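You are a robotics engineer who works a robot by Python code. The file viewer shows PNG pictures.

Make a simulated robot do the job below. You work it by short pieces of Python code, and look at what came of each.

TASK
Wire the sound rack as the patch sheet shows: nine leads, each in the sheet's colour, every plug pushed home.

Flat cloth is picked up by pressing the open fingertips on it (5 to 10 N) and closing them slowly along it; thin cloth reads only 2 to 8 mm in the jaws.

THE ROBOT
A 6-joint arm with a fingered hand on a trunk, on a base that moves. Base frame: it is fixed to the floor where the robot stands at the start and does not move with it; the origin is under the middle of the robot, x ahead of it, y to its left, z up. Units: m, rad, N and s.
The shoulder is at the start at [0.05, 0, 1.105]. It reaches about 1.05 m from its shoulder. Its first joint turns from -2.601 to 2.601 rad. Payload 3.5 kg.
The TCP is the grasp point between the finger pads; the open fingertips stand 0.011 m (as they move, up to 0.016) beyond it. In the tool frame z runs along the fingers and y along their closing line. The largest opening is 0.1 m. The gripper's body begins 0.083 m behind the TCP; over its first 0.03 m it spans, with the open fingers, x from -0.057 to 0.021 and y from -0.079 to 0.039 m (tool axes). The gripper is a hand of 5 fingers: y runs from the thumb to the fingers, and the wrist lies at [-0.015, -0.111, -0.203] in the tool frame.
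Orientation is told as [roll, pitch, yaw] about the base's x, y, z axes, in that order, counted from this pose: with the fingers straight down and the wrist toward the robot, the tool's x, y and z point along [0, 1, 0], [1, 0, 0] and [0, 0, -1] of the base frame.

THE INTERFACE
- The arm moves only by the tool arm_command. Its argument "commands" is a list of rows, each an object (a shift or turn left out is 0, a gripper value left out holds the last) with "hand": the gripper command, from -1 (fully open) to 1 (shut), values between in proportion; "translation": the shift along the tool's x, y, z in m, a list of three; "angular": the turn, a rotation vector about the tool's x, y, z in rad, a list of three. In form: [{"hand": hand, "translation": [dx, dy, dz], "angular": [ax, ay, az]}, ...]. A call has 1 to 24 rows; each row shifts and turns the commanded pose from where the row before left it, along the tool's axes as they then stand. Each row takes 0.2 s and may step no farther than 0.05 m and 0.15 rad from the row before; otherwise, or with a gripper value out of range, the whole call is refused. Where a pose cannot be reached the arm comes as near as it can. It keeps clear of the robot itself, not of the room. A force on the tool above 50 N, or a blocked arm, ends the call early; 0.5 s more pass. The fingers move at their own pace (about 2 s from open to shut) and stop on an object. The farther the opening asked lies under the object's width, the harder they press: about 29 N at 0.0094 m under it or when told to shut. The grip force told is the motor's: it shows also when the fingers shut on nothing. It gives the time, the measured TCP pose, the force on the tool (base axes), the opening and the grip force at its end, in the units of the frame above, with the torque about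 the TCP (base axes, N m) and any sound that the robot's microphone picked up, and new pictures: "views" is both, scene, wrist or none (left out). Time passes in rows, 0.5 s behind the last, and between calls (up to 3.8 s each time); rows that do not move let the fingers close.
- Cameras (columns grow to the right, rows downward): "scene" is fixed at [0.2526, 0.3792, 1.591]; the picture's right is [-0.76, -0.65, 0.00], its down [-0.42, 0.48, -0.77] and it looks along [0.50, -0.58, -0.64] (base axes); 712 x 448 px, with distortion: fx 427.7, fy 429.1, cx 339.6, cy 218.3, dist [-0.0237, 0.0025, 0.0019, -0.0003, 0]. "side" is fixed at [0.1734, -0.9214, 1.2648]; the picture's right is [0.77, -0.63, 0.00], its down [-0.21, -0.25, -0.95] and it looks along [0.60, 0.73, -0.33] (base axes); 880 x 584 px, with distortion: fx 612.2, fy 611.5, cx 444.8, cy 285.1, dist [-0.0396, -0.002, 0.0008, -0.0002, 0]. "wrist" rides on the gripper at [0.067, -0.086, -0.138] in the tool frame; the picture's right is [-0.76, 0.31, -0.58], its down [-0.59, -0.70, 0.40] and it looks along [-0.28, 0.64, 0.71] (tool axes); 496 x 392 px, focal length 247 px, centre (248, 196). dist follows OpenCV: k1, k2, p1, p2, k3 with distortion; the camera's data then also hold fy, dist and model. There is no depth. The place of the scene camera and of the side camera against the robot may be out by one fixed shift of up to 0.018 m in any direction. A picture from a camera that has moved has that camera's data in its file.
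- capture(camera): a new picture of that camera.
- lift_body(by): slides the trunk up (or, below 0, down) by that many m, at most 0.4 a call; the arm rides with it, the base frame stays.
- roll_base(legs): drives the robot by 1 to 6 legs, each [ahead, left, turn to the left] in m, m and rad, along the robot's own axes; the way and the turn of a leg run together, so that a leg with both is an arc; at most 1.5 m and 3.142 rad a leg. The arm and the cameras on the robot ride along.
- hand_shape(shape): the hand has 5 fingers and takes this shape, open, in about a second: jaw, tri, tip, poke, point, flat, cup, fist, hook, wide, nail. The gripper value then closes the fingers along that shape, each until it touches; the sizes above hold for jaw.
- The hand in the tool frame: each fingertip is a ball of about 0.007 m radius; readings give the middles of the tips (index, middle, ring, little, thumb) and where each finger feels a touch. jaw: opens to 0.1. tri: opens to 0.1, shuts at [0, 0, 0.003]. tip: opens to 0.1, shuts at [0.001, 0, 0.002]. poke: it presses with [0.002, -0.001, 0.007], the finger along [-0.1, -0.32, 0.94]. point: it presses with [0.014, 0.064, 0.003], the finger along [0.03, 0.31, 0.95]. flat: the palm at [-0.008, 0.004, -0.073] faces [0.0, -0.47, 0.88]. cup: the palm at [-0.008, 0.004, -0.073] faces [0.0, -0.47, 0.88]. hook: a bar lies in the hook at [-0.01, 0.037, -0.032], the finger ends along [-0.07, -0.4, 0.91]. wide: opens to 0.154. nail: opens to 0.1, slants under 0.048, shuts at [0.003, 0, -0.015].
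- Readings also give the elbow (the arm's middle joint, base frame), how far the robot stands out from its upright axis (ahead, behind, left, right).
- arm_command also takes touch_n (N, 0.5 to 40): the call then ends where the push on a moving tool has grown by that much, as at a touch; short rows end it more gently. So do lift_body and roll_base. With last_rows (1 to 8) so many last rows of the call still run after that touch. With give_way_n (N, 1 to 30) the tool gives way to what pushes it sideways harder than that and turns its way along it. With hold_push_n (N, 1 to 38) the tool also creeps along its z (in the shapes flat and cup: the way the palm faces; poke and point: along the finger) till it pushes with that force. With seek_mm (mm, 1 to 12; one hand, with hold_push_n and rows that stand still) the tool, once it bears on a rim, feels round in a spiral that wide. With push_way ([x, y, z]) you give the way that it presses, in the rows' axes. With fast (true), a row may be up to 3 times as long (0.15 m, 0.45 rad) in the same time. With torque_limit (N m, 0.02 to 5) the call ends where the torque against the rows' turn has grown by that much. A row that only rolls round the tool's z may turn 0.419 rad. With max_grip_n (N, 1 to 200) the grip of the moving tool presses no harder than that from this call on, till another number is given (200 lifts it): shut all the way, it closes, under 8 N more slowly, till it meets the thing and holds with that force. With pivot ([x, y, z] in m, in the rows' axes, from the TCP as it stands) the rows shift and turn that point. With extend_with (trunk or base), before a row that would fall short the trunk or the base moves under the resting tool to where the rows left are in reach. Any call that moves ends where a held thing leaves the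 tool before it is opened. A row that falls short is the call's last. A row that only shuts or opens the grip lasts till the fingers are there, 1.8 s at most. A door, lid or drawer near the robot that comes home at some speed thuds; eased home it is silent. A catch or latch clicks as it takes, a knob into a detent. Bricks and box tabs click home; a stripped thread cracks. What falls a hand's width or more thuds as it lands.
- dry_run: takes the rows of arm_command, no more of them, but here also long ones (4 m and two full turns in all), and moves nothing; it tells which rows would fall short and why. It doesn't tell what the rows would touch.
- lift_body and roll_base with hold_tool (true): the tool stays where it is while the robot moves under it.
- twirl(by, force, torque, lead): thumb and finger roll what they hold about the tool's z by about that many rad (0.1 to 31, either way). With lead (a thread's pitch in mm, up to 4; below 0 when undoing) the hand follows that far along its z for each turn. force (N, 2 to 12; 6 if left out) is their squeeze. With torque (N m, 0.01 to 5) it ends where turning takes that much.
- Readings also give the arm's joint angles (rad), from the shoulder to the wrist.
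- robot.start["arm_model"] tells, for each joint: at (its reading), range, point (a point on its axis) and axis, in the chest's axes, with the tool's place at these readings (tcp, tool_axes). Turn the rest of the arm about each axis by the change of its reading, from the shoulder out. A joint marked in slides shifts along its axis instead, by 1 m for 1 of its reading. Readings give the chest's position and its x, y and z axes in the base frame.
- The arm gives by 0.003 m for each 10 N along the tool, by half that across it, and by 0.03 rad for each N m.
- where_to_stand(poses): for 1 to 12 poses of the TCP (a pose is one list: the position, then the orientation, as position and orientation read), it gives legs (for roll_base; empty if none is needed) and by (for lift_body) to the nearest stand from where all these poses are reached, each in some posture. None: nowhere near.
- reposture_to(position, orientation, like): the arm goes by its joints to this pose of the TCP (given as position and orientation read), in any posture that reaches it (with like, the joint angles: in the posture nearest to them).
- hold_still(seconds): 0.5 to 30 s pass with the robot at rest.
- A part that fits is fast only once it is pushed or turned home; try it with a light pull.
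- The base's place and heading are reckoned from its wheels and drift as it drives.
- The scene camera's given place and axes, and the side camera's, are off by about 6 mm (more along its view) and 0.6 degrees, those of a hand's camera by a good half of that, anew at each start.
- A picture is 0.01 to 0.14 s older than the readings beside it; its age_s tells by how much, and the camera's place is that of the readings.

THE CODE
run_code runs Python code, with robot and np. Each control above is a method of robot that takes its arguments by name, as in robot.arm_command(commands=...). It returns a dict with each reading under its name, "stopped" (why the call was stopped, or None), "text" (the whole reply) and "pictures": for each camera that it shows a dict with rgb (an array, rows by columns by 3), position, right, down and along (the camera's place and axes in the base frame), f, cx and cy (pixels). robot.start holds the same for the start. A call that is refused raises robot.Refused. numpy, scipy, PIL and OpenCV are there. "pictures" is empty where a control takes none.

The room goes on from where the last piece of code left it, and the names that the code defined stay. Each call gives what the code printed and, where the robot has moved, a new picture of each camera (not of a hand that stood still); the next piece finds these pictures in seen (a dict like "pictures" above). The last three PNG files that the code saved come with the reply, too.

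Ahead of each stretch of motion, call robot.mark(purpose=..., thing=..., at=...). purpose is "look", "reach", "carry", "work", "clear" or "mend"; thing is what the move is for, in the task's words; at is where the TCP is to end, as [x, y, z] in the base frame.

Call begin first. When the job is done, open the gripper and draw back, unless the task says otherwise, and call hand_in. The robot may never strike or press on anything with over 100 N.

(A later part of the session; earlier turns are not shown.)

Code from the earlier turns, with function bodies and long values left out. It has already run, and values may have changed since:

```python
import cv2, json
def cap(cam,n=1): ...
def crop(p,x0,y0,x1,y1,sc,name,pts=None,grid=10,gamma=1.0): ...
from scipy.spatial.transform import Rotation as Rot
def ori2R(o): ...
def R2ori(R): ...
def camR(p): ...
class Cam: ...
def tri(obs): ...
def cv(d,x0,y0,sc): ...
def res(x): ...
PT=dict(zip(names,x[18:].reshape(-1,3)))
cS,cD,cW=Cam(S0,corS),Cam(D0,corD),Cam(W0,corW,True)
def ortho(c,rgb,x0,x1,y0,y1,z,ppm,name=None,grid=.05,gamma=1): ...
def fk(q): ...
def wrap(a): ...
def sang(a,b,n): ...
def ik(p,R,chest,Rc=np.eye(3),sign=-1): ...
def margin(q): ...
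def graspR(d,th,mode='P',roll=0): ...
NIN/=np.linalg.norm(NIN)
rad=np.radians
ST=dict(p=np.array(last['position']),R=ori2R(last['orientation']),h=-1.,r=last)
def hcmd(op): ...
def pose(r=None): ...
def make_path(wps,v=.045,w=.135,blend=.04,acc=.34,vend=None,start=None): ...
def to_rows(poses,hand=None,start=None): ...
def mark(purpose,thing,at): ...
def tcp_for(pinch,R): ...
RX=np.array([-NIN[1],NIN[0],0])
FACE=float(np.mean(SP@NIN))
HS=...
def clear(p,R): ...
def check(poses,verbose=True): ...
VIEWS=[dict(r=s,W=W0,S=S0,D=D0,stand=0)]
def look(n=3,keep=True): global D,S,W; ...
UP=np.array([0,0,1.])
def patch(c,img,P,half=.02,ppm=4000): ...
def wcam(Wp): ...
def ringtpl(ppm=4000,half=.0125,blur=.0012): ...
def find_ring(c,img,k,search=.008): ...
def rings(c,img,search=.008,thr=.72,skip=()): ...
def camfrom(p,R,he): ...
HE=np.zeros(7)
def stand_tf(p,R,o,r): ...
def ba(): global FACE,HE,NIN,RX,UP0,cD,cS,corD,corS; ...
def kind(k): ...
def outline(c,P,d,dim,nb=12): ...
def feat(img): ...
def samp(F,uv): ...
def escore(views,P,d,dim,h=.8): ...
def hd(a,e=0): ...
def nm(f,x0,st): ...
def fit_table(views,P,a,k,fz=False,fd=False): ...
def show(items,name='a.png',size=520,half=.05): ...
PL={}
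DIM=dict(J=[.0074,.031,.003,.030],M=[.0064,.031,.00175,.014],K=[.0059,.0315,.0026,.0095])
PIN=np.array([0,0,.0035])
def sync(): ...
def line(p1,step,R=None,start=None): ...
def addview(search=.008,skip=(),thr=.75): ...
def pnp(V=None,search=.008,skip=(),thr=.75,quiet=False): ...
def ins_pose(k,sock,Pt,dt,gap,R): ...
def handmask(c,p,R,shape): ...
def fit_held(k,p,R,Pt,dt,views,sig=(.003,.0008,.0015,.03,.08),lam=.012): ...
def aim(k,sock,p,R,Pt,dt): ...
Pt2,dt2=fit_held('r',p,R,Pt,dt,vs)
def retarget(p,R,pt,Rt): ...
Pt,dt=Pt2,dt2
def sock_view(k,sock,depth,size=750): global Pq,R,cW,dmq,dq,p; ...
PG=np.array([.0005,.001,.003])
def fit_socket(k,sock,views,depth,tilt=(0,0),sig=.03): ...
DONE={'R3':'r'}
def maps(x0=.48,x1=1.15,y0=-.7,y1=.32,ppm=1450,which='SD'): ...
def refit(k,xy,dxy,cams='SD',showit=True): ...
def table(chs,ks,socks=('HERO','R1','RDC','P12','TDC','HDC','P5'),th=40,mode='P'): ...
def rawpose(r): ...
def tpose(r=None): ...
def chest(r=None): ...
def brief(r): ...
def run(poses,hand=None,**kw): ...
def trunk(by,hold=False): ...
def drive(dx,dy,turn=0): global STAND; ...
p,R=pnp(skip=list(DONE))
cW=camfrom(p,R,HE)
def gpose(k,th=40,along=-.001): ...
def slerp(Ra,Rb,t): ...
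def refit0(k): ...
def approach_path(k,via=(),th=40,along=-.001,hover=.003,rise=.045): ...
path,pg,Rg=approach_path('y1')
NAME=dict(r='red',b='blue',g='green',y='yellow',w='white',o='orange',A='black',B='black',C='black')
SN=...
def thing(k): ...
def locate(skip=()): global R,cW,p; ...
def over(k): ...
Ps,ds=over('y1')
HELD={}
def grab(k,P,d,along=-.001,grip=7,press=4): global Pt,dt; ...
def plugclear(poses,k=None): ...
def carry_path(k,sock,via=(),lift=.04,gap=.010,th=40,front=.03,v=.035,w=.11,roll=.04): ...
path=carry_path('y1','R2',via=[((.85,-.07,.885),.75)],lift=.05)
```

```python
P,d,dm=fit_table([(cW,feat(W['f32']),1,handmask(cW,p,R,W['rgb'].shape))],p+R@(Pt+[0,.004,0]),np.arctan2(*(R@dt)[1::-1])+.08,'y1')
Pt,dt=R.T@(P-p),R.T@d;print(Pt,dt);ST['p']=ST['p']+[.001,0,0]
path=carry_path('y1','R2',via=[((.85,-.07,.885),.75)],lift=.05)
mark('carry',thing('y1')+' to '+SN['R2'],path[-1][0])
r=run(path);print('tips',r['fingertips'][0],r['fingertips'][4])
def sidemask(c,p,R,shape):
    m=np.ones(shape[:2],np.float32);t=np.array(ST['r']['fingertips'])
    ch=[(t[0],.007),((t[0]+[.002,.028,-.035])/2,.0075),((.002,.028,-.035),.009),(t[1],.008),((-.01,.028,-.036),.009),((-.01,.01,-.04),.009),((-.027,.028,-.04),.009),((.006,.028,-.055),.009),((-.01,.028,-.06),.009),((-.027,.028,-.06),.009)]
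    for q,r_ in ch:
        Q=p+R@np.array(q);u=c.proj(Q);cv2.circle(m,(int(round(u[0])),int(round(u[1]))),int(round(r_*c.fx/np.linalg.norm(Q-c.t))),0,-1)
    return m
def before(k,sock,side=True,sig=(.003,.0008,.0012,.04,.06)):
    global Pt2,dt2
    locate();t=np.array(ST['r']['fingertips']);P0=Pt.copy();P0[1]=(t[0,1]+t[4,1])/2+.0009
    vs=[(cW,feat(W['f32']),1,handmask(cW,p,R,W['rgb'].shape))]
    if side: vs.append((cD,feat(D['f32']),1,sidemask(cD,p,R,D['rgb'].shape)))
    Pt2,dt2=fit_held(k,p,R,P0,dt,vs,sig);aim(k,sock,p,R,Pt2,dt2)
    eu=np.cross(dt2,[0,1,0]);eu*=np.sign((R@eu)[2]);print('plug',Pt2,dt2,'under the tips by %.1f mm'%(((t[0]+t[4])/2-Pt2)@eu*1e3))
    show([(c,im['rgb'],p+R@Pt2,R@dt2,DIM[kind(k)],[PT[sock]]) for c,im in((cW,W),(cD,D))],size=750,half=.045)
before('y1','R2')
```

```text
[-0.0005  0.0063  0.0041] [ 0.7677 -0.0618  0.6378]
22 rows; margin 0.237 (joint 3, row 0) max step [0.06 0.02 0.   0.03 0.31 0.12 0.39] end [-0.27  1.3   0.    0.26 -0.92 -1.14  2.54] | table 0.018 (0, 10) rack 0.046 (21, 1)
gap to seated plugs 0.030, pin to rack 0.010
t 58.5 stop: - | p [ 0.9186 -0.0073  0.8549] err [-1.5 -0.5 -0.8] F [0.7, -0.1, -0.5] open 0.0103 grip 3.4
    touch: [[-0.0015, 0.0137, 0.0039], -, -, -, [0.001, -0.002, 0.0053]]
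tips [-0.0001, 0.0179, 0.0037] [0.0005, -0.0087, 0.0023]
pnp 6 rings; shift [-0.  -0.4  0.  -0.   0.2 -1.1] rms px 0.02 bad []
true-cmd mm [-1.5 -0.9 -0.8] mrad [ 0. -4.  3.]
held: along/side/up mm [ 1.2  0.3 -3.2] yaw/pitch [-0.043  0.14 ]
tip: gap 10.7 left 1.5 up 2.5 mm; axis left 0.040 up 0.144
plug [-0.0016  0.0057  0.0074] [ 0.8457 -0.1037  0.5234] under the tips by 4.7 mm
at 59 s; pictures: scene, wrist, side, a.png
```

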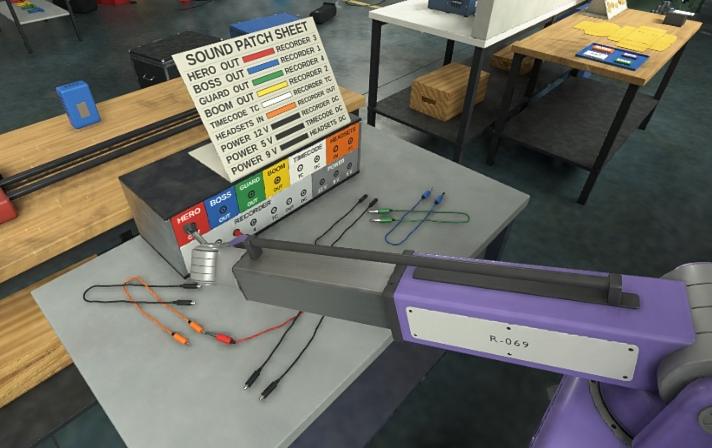

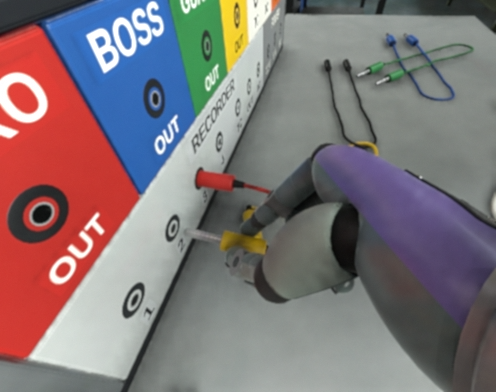

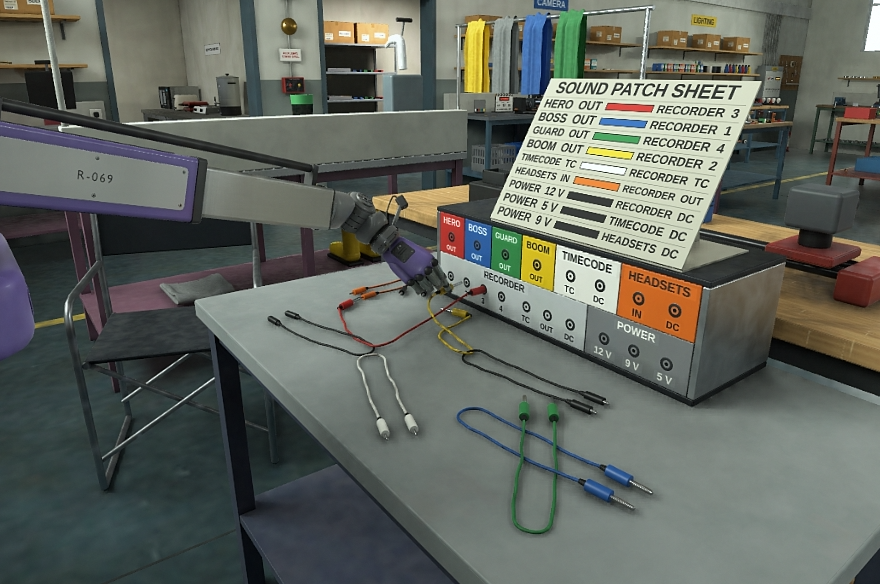

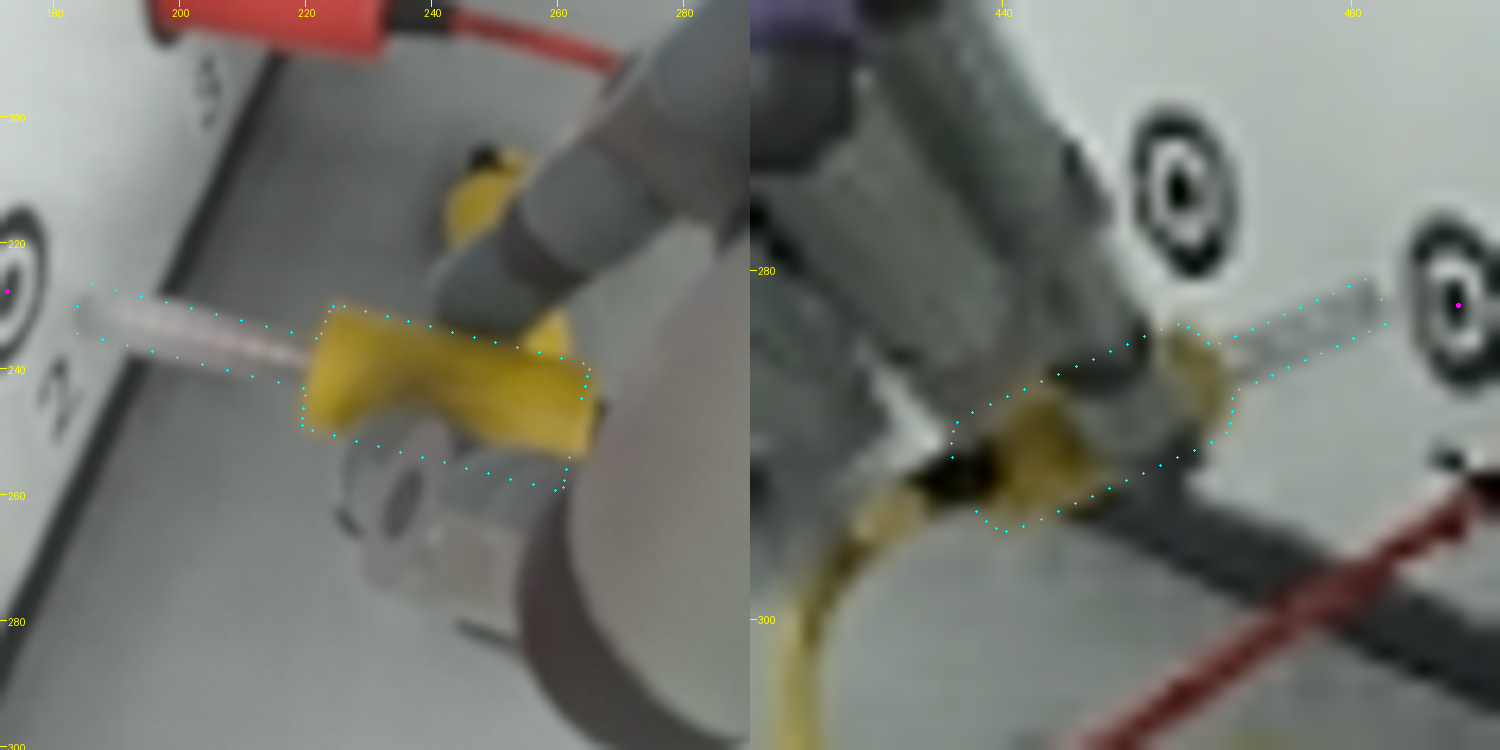

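```python
def start_in(k,sock,depth=None,touch=3):
    global Pt,dt
    Pt,dt=Pt2,dt2; dm=DIM[kind(k)]; depth=depth or min(dm[3]-.001,.016)
    p1,R1=retarget(p,R,*ins_pose(k,sock,Pt,dt,.004,R))
    n=max(2,int(np.ceil(Rot.from_matrix(ST['R'].T@R1).magnitude()/.06)))
    path=[(ST['p']+(p1-ST['p'])*(i+1)/n,slerp(ST['R'],R1,(i+1)/n)) for i in range(n)]+line(p1+NIN*(.004+depth),.0025,start=(p1,R1))
    mark('work',thing(k)+' into '+SN[sock],path[-1][0])
    r=run(path,touch_n=touch);print('tips',r['fingertips'][0],r['fingertips'][4])
    locate(skip=[sock]);aim(k,sock,p,R,Pt,dt)
    guess=(p+R@(Pt+dt*(dm[1]/2+dm[3]))-PT[sock])@NIN
    return seat_view(k,sock,guess)
def seat_view(k,sock,guess):
    global DEPTH
    vs=[(cW,feat(W['f32']),1,handmask(cW,p,R,W['rgb'].shape)),(cD,feat(D['f32']),.7,sidemask(cD,p,R,D['rgb'].shape))]
    Pq,dq,dmq=fit_socket(k,sock,vs,guess,sig=.06);DEPTH=DIM[kind(k)][3]-((PT[sock]-Pq)@dq-dmq[1]/2)
    tp=np.array(ST['r']['fingertips'])@R.T+p
    for t in tp[[0,4]]: e=t-PT[sock];print('fingertip back/left/up from the socket',(np.array([-e@NIN,e@RX,e[2]])*1e3).round(1))
    show([(c,im['rgb'],Pq,dq,dmq,[PT[sock],*tp[[0,4]]]) for c,im in((cW,W),(cD,D))],size=600,half=.04)
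start_in('y1','R2')
```

```text
t 61.8 stop: stopped in row 10: the held thing left the tool; the commanded pose is now  | p [ 0.9398 -0.0069  0.8591] err [-7.8  0.6 -1. ] F [0.4, -0.2, 1.0] open 0.0122 grip 4.5
    touch: [[-0.0003, 0.0081, 0.006], -, -, -, -]
tips [0.0024, 0.0107, 0.0025] [0.0022, -0.0017, 0.0008]
pnp 4 rings; shift [-0.1 -0.8  0.9  0.3  0.1 -1.3] rms px 0.04 bad []
true-cmd mm [-0.1 -0.8  0.9] mrad [-0. -0.  1.]
tip: gap -9.7 left 0.5 up 0.6 mm; axis left -0.000 up -0.001
depth -6.2 of 30.0 mm, axis left 0.168 up 0.065
fingertip back/left/up from the socket [35.5 -4.8  6.8]
fingertip back/left/up from the socket [35.3  7.6  8.5]
at 62 s; pictures: scene, wrist, side, a.png
```

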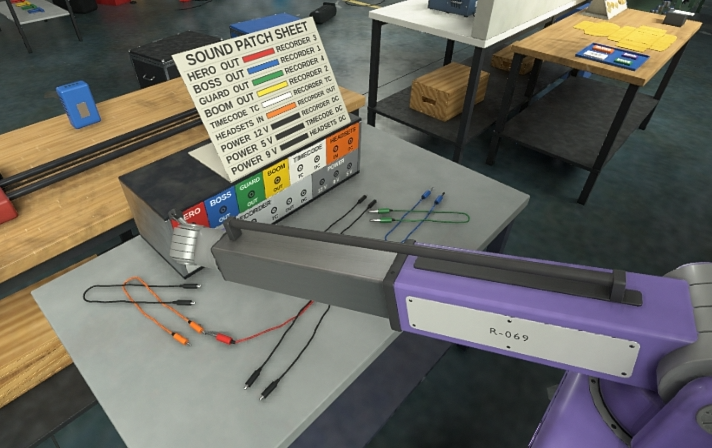

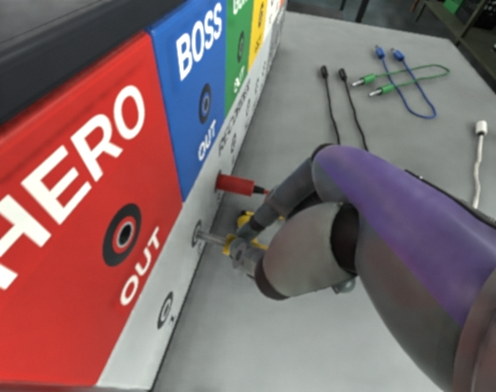

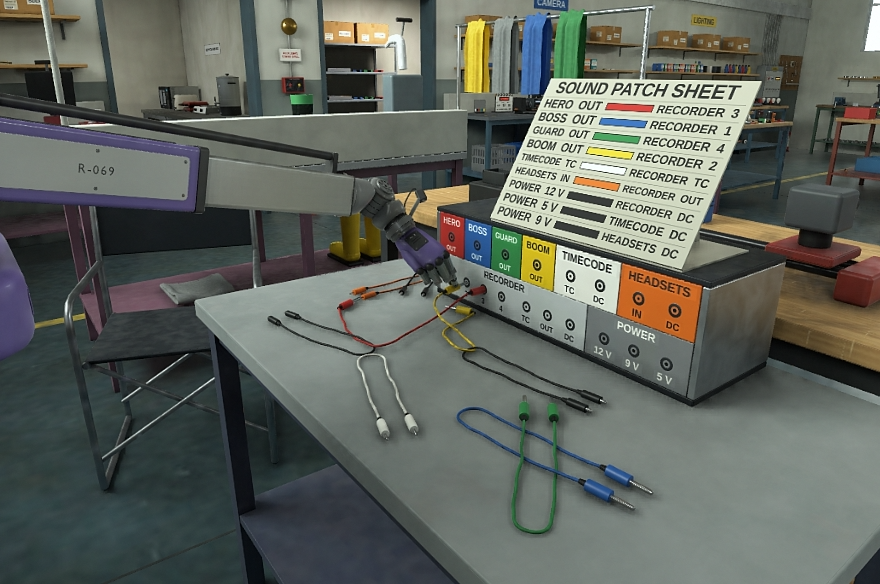

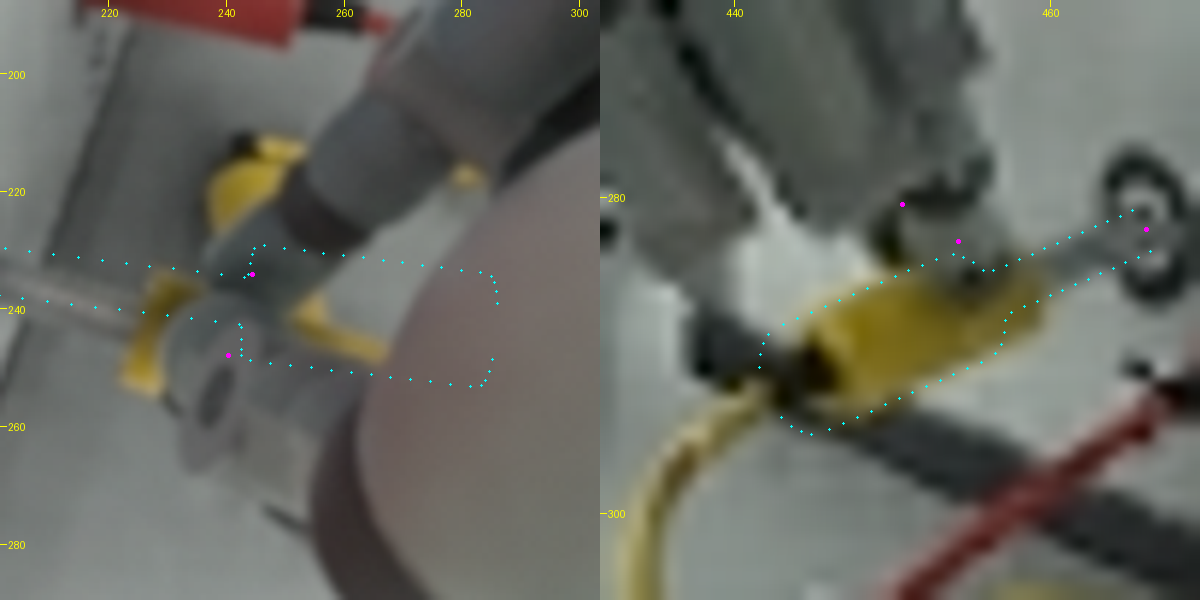

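```python
vs=[(cW,feat(W['f32']),1,handmask(cW,p,R,W['rgb'].shape)),(cD,feat(D['f32']),1.5,sidemask(cD,p,R,D['rgb'].shape))]
dm=np.array(DIM['J'])
def un(x):
    a=NIN+x[1]*RX+x[2]*UP;a/=np.linalg.norm(a); dd=dm.copy();dd[3]=max(dm[3]-x[0],.0005)
    return PT['R2']-a*(dm[3]-x[0]+dm[1]/2),a,dd
x=nm(lambda x:-escore(vs,*un(x),.9),[.007,0,.1],[.001,.02,.02]).x;print(x)
Pq,dq,dmq=un(x)
show([(c,im['rgb'],Pq,dq,dmq,[PT['R2']]) for c,im in((cW,W),(cD,D))],size=750,half=.045)
maps(x0=.6,x1=1.0,y0=-.6,y1=.1,ppm=2000,which='D')
```

```text
[0.006 0.04  0.14 ]
at 62 s; pictures: a.png, c.png
```

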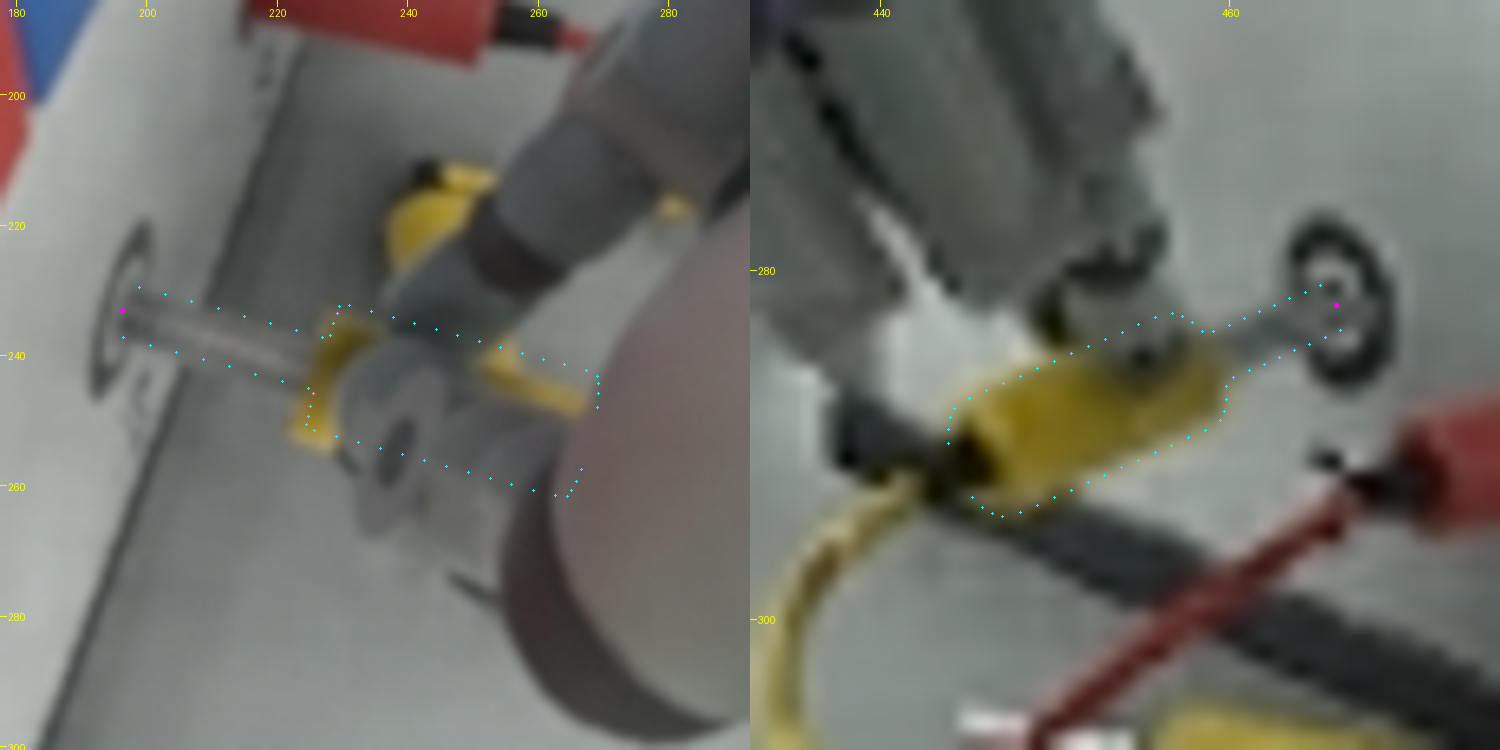

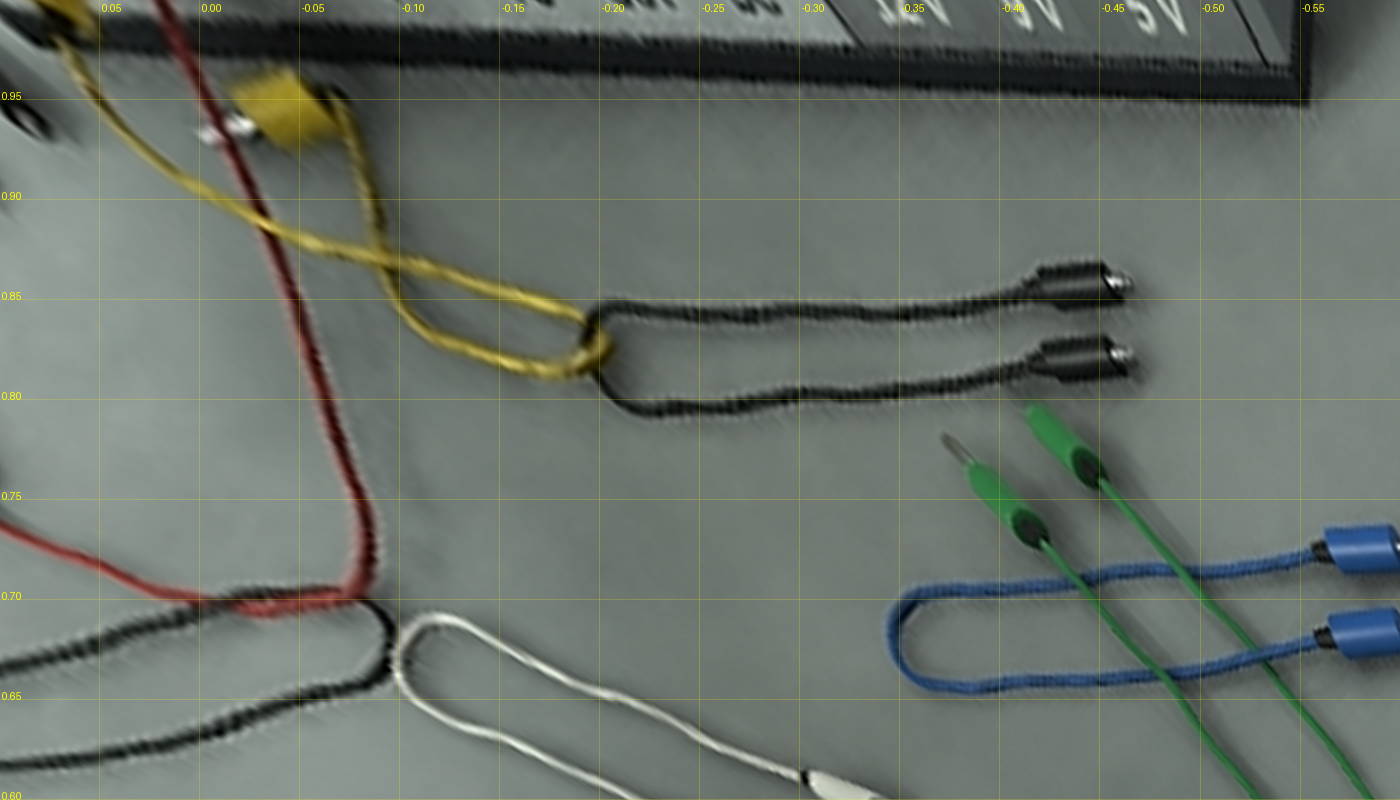

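```python
def to_fork(k,sock,Pq,dq,back=.0065,dz=0.,op=.002,th=None):
    dm=DIM[kind(k)]; Rn=R.copy() if th is None else graspR(NIN,rad(th))
    pn=Pq-dq*(dm[1]/2+back)+[0,0,dz]-Rn@PG
    p1,R1=retarget(p,R,pn,Rn); n=max(3,int(np.ceil(np.linalg.norm(p1-ST['p'])/.008)))
    path=[(ST['p'],ST['R'])]*2+[(ST['p']+(p1-ST['p'])*(i+1)/n,slerp(ST['R'],R1,(i+1)/n)) for i in range(n)]
    return path+[(p1,R1)]*2,[hcmd(.024)]*(len(path)+1)+[hcmd(op)]
ST['p'],ST['R']=p.copy(),R.copy()
path,hs=to_fork('y1','R2',Pq,dq,dz=-.0005,th=40);check(path);plugclear(path)
mark('mend','yellow lead, first plug in RECORDER 2',path[-1][0])
r=run(path,hs,max_grip_n=200);print('tips',r['fingertips'][0],r['fingertips'][4])
locate(skip=['R2'])
vs=[(cW,feat(W['f32']),1,handmask(cW,p,R,W['rgb'].shape)),(cD,feat(D['f32']),1.5,sidemask(cD,p,R,D['rgb'].shape))]
x=nm(lambda x:-escore(vs,*un(x),.9),x,[.001,.02,.02]).x;print(x);Pq,dq,dmq=un(x)
tp=np.array(ST['r']['fingertips'])@R.T+p
for t in tp[[0,4]]: e=t-Pq;print('tip along/left/up',np.array([e@dq,e@RX,e@np.cross(dq,RX)])*1e3)
show([(c,im['rgb'],Pq,dq,dmq,[PT['R2'],*tp[[0,4]]]) for c,im in((cW,W),(cD,D))],size=750,half=.05)
```

```text
8 rows; margin 0.172 (joint 3, row 0) max step [0.   0.02 0.   0.01 0.04 0.05 0.03] end [-0.26  1.28  0.    0.25 -0.97 -1.08  2.52] | table 0.046 (5, 9) rack 0.026 (0, 1)
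gap to seated plugs 0.023, pin to rack 9.000
t 67.5 stop: - | p [ 0.9124 -0.0108  0.8476] err [-1.6  3.3  2.6] F [-2.0, 1.0, 4.6] open 0.0001 grip 4.9
    mean force: [-0.31, 0.11, 0.56]
tips [0.0019, 0.0057, 0.0016] [0.0007, -0.0019, 0.0023]
pnp 5 rings; shift [ 0.2 -0.8  0.  -0.2 -1.3  0.7] rms px 0.04 bad []
true-cmd mm [-1.4  2.6  2.7] mrad [ 1. -1.  4.]
[0.0077 0.0478 0.2177]
tip along/left/up [-24.0951  -2.847    8.9455]
tip along/left/up [-24.502    4.7529   7.7846]
at 68 s; pictures: scene, wrist, side, a.png
```

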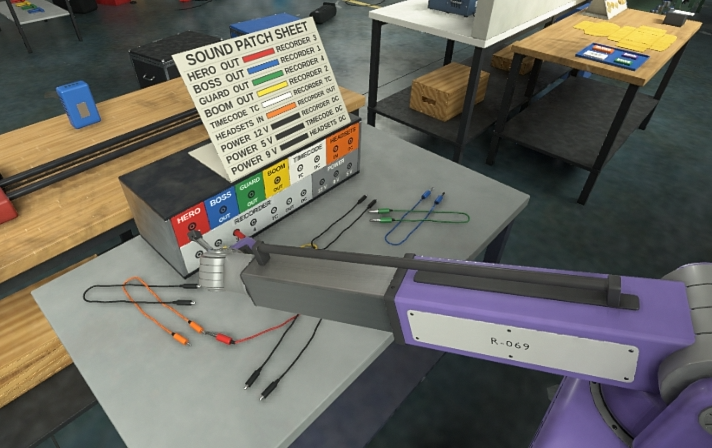

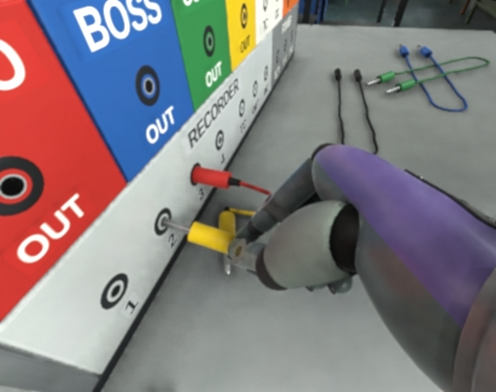

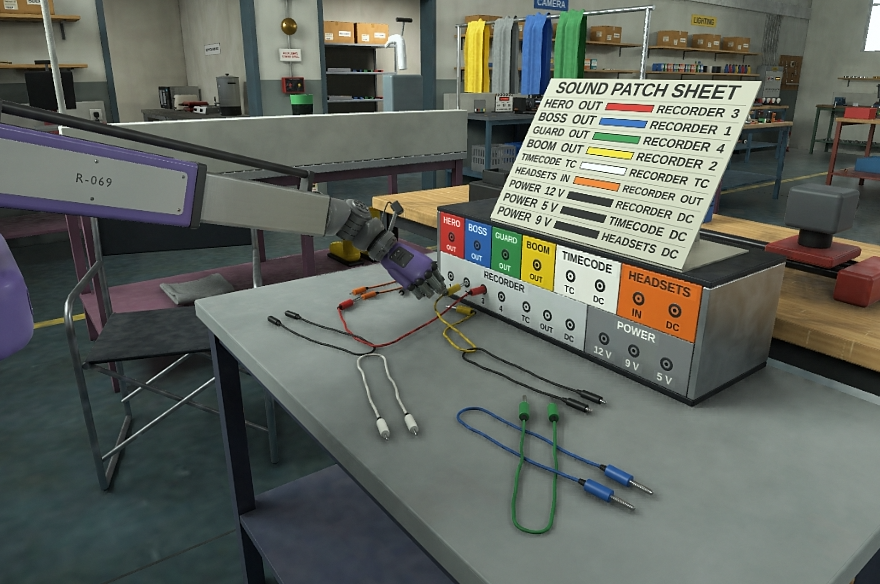

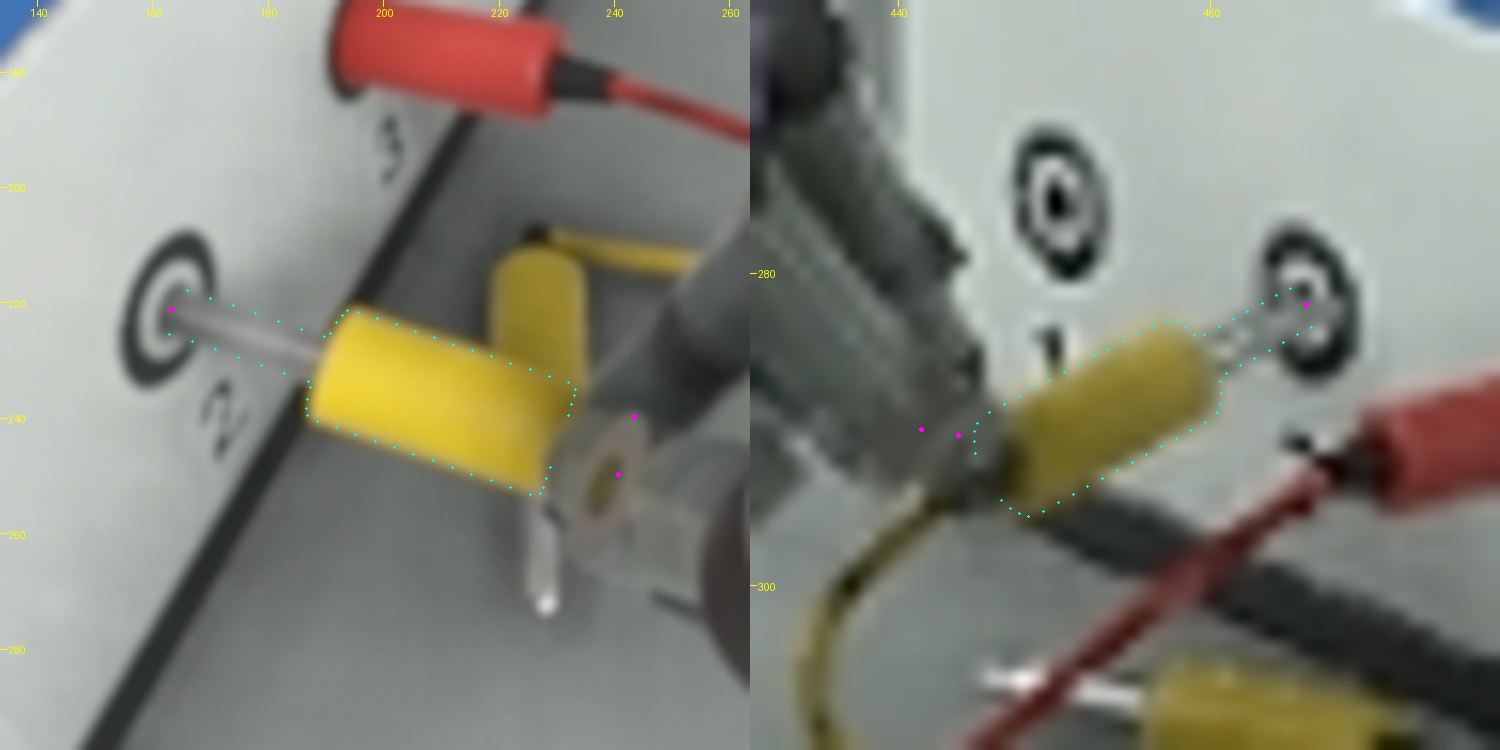

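```python
def fit_hang(k,sock,x0,wD=1.5):
    global Pq,dq,dmq,XH
    dm=np.array(DIM[kind(k)])
    def un(x):
        a=NIN+x[1]*RX+x[2]*UP;a/=np.linalg.norm(a); dd=dm.copy();dd[3]=max(dm[3]-x[0],.0005)
        return PT[sock]-a*(dm[3]-x[0]+dm[1]/2),a,dd
    vs=[(cW,feat(W['f32']),1,handmask(cW,p,R,W['rgb'].shape)),(cD,feat(D['f32']),wD,sidemask(cD,p,R,D['rgb'].shape))]
    f=lambda x:-escore(vs,*un(x),.9)+.01*((x[1]/.08)**2+(x[2]/.15)**2)+(max(0,x[0]-dm[3]-.001)*1e3)**2+(min(0,x[0]+.001)*1e3)**2
    XH=min((nm(f,np.array(x0)+[e,0,g],[.001,.02,.02]) for e in(-.002,0,.002) for g in(-.06,0,.06)),key=lambda o:o.fun).x
    Pq,dq,dmq=un(XH);print('depth %.1f of %.1f mm, axis left %.3f up %.3f'%(XH[0]*1e3,dm[3]*1e3,XH[1],XH[2]))
    tp=np.array(ST['r']['fingertips'])@R.T+p
    for t in tp[[0,4]]: e=t-Pq;print('tip from the body middle along/left/up',(np.array([e@dq,e@RX,e@np.cross(dq,RX)])*1e3).round(1))
    show([(c,im['rgb'],Pq,dq,dmq,[PT[sock],*tp[[0,4]]]) for c,im in((cW,W),(cD,D))],size=700,half=.045)
pn=PT['R2']-NIN*.041-RX*.001+[0,0,-.0065]-R@PG
p1,R1=retarget(p,R,pn,R)
path=[(ST['p'],ST['R'])]*2+line(p1,.007);check(path);plugclear(path)
mark('mend','yellow lead, first plug in RECORDER 2',pn)
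r=run(path,hcmd(.026));print('tips',r['fingertips'][0],r['fingertips'][4])
locate(skip=['R2']);fit_hang('y1','R2',[.007,.02,.15])
```

```text
6 rows; margin 0.322 (joint 3, row 5) max step [0.01 0.   0.   0.   0.   0.01 0.  ] end [-0.25  1.28  0.    0.27 -0.97 -1.08  2.51] | table 0.046 (5, 9) rack 0.032 (5, 1)
gap to seated plugs 0.017, pin to rack 9.000
t 72.0 stop: - | p [ 0.9355 -0.016   0.8454] err [0.2 0.2 0.6] F [0.7, 0.3, 0.4] open 0.0244 grip 0.0
tips [-0.0008, 0.0201, 0.0046] [0.0005, -0.0208, 0.0034]
pnp 5 rings; shift [-1.3 -0.1 -0.4  0.1 -0.2 -2.4] rms px 0.04 bad []
true-cmd mm [-1.1  0.1  0.2] mrad [2. 3. 2.]
depth 7.0 of 30.0 mm, axis left 0.068 up 0.174
tip from the body middle along/left/up [ -4.7 -20.   -3.9]
tip from the body middle along/left/up [-1.6 20.9 -2.2]
at 72 s; pictures: scene, wrist, side, a.png
```

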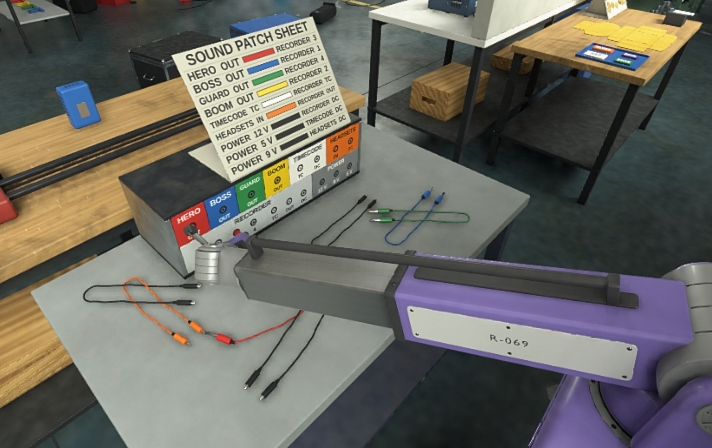

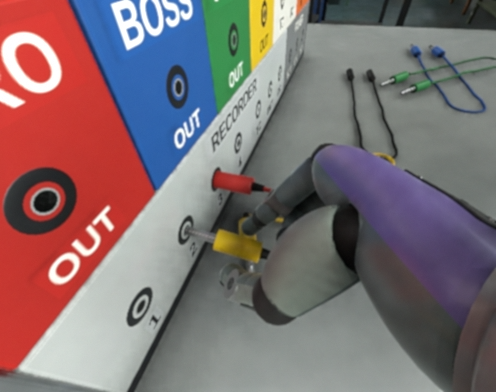

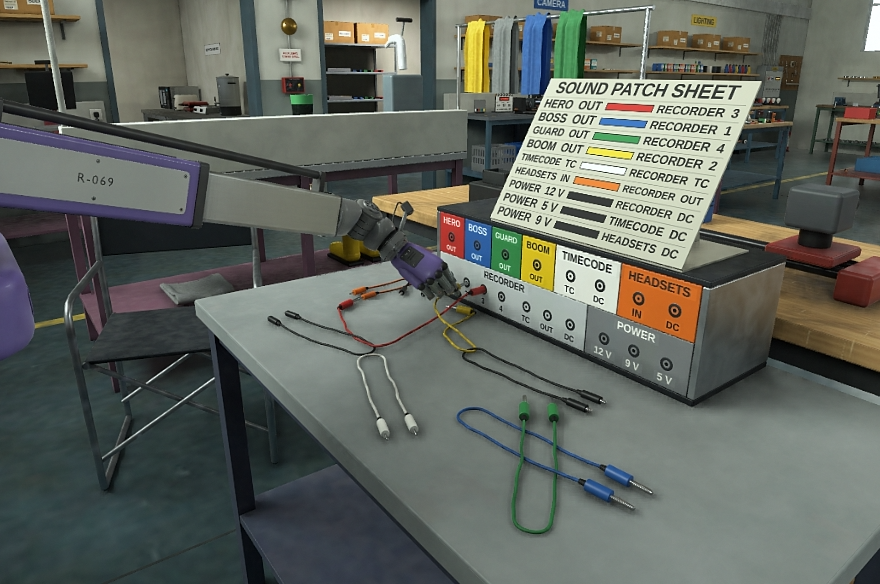

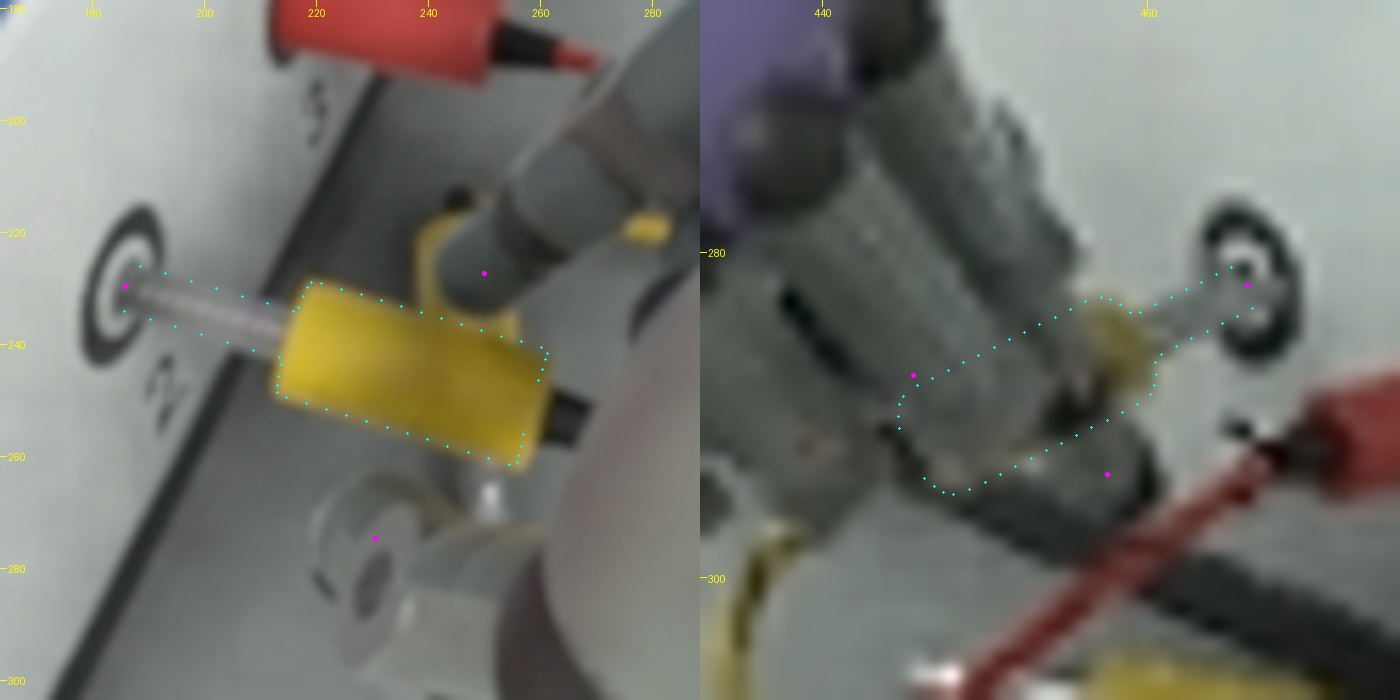

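```python
def about(pivot,rv,pq,Rq):
    Q=Rot.from_rotvec(rv).as_matrix(); return pivot+Q@(pq-pivot),Q@Rq
p0=ST['p']+[0,0,.0015]
r=run([(p0,ST['R'])]*3,[hcmd(.026),1,1],max_grip_n=14);print('tips',r['fingertips'][0],r['fingertips'][4])
rv=np.cross(dq,NIN);piv=PT['R2']+NIN*.003
path=[about(piv,rv*t,ST['p'],ST['R']) for t in(.25,.5,.75,1)]
path+=line(path[-1][0]+NIN*.011,.0025,start=path[-1]);check(path)
mark('work','yellow lead, first plug into RECORDER 2',path[-1][0])
r=run(path,touch_n=8);print('tips',r['fingertips'][0],r['fingertips'][4])
locate(skip=['R2']);fit_hang('y1','R2',[.017,0,.03])
```

```text
t 74.1 stop: - | p [ 0.9361 -0.0152  0.8464] err [0.8 1.  0.1] F [-0.2, -0.1, 0.0] open 0.0085 grip 14.5
    mean force: [-0.3, 0.27, -0.07]
    touch: [[0.0011, 0.0081, 0.0009], -, -, -, [0.0, -0.006, 0.0019]]
tips [0.0022, 0.0125, 0.0035] [0.0006, -0.0113, 0.0034]
9 rows; margin 0.141 (joint 3, row 8) max step [0.   0.01 0.   0.01 0.03 0.04 0.04] end [-0.25  1.34  0.    0.3  -0.84 -1.25  2.36] | table 0.051 (0, 9) rack 0.018 (8, 16)
t 76.5 stop: stopped in row 9: the force on the tool changed by as much as was asked; th | p [ 0.9391 -0.0128  0.8538] err [-6.9  0.9 -0.2] F [-3.1, 0.2, -0.7] open 0.0082 grip 13.9
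    touch: [[0.0014, 0.0086, 0.0012], -, -, -, [0.0001, -0.006, 0.0013]]
tips [0.0011, 0.0117, 0.003] [-0.0007, -0.0109, 0.0024]
pnp 4 rings; shift [-0.5 -0.4 -0.1  0.7 -0.6 -0.4] rms px 0.04 bad []
true-cmd mm [-0.5  0.2 -0.3] mrad [-3.  0.  0.]
depth -1.1 of 30.0 mm, axis left 0.252 up 0.105
tip from the body middle along/left/up [8.1 0.1 3.5]
tip from the body middle along/left/up [13.2 22.8  3. ]
at 76 s; pictures: scene, wrist, side, a.png
```

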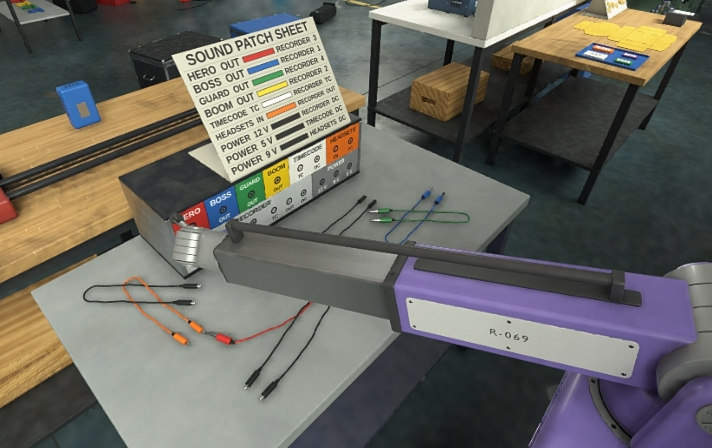

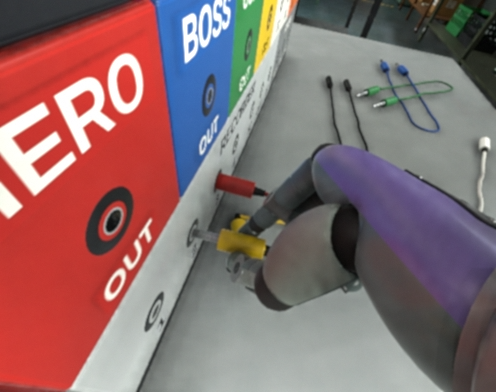

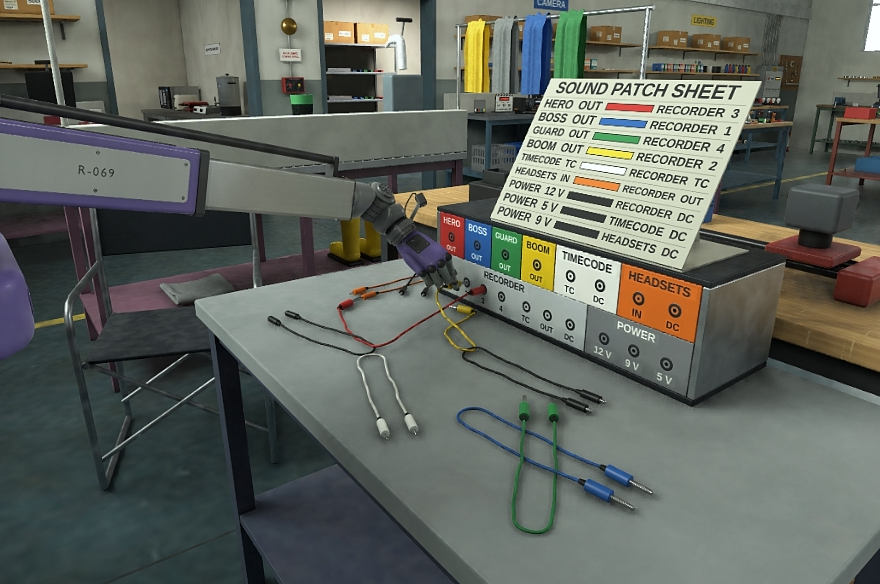

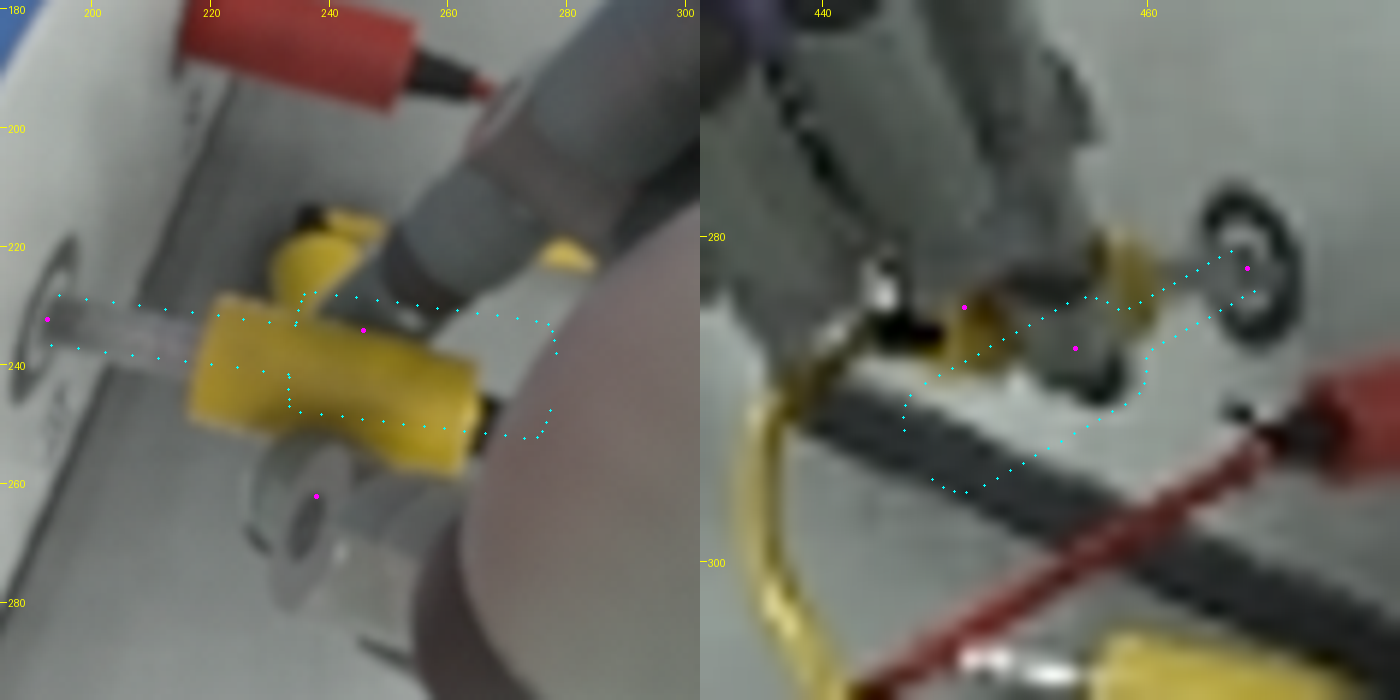

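```python
p0=ST['p'].copy()
path=[(p0,ST['R'])]+line(p0+NIN*.025+[0,0,.0015],.002);check(path)
mark('work','yellow lead, first plug home in RECORDER 2',path[-1][0])
r=run(path,1.0,touch_n=27,max_grip_n=22);print('tips',r['fingertips'][0],r['fingertips'][4])
def fit_hang(k,sock,x0,wD=1.,sl=.05,su=.1,span=.003):
    global Pq,dq,dmq,XH
    dm=np.array(DIM[kind(k)])
    def un(x):
        a=NIN+x[1]*RX+x[2]*UP;a/=np.linalg.norm(a); dd=dm.copy();dd[3]=max(dm[3]-x[0],.0005)
        return PT[sock]-a*(dm[3]-x[0]+dm[1]/2),a,dd
    vs=[(cW,feat(W['f32']),1,handmask(cW,p,R,W['rgb'].shape)),(cD,feat(D['f32']),wD,sidemask(cD,p,R,D['rgb'].shape))]
    def sc(x):
        a,b,dd=un(x);dd=dd.copy();dd[3]=min(dd[3],.008);return escore(vs,a,b,dd,.9)
    f=lambda x:-sc(x)+.03*(((x[1]-x0[1])/sl)**2+((x[2]-x0[2])/su)**2)+(max(0,x[0]-dm[3]-.0005)*1e3)**2+(min(0,x[0]+.001)*1e3)**2
    XH=min((nm(f,np.array(x0)+[e*span,0,g*su/2],[.001,.02,.02]) for e in(-2,-1,0,1) for g in(-1,0,1)),key=lambda o:o.fun).x
    Pq,dq,dmq=un(XH);print('depth %.1f of %.1f mm, axis left %.3f up %.3f'%(XH[0]*1e3,dm[3]*1e3,XH[1],XH[2]))
    tp=np.array(ST['r']['fingertips'])@R.T+p
    for t in tp[[0,4]]: e=t-Pq;print('tip from the body middle along/left/up',(np.array([e@dq,e@RX,e@np.cross(dq,RX)])*1e3).round(1))
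    show([(c,im['rgb'],Pq,dq,dmq,[PT[sock],*tp[[0,4]]]) for c,im in((cW,W),(cD,D))],size=600,half=.04)
locate(skip=['R2']);fit_hang('y1','R2',[.028,0,0],su=.04)
```

```text
14 rows; margin 0.059 (joint 3, row 13) max step [0. 0. 0. 0. 0. 0. 0.] end [-0.25  1.35  0.    0.32 -0.84 -1.25  2.35] | table 0.060 (0, 4) rack 0.002 (13, 1)
t 79.8 stop: - | p [ 0.9554 -0.0152  0.8526] err [-8.7 -0.7 -2.9] F [-22.6, -0.3, -9.0] open 0.0078 grip 21.5
    touch: [[0.0005, 0.0089, 0.0011], -, -, -, [-0.0101, -0.004, -0.0018]]
tips [0.0013, 0.0109, 0.0032] [-0.0118, -0.0081, 0.0006]
pnp 3 rings; shift [ 0.7  0.1  0.6  1.4 -0.6 -1.4] rms px 0.06 bad []
true-cmd mm [-8.  -0.6 -2.3] mrad [ -1.   7. -12.]
depth 19.3 of 30.0 mm, axis left 0.097 up 0.035
tip from the body middle along/left/up [ 5.9 -9.1 -0.1]
tip from the body middle along/left/up [-3.4 10.8 -4.1]
at 80 s; pictures: scene, wrist, side, a.png
```

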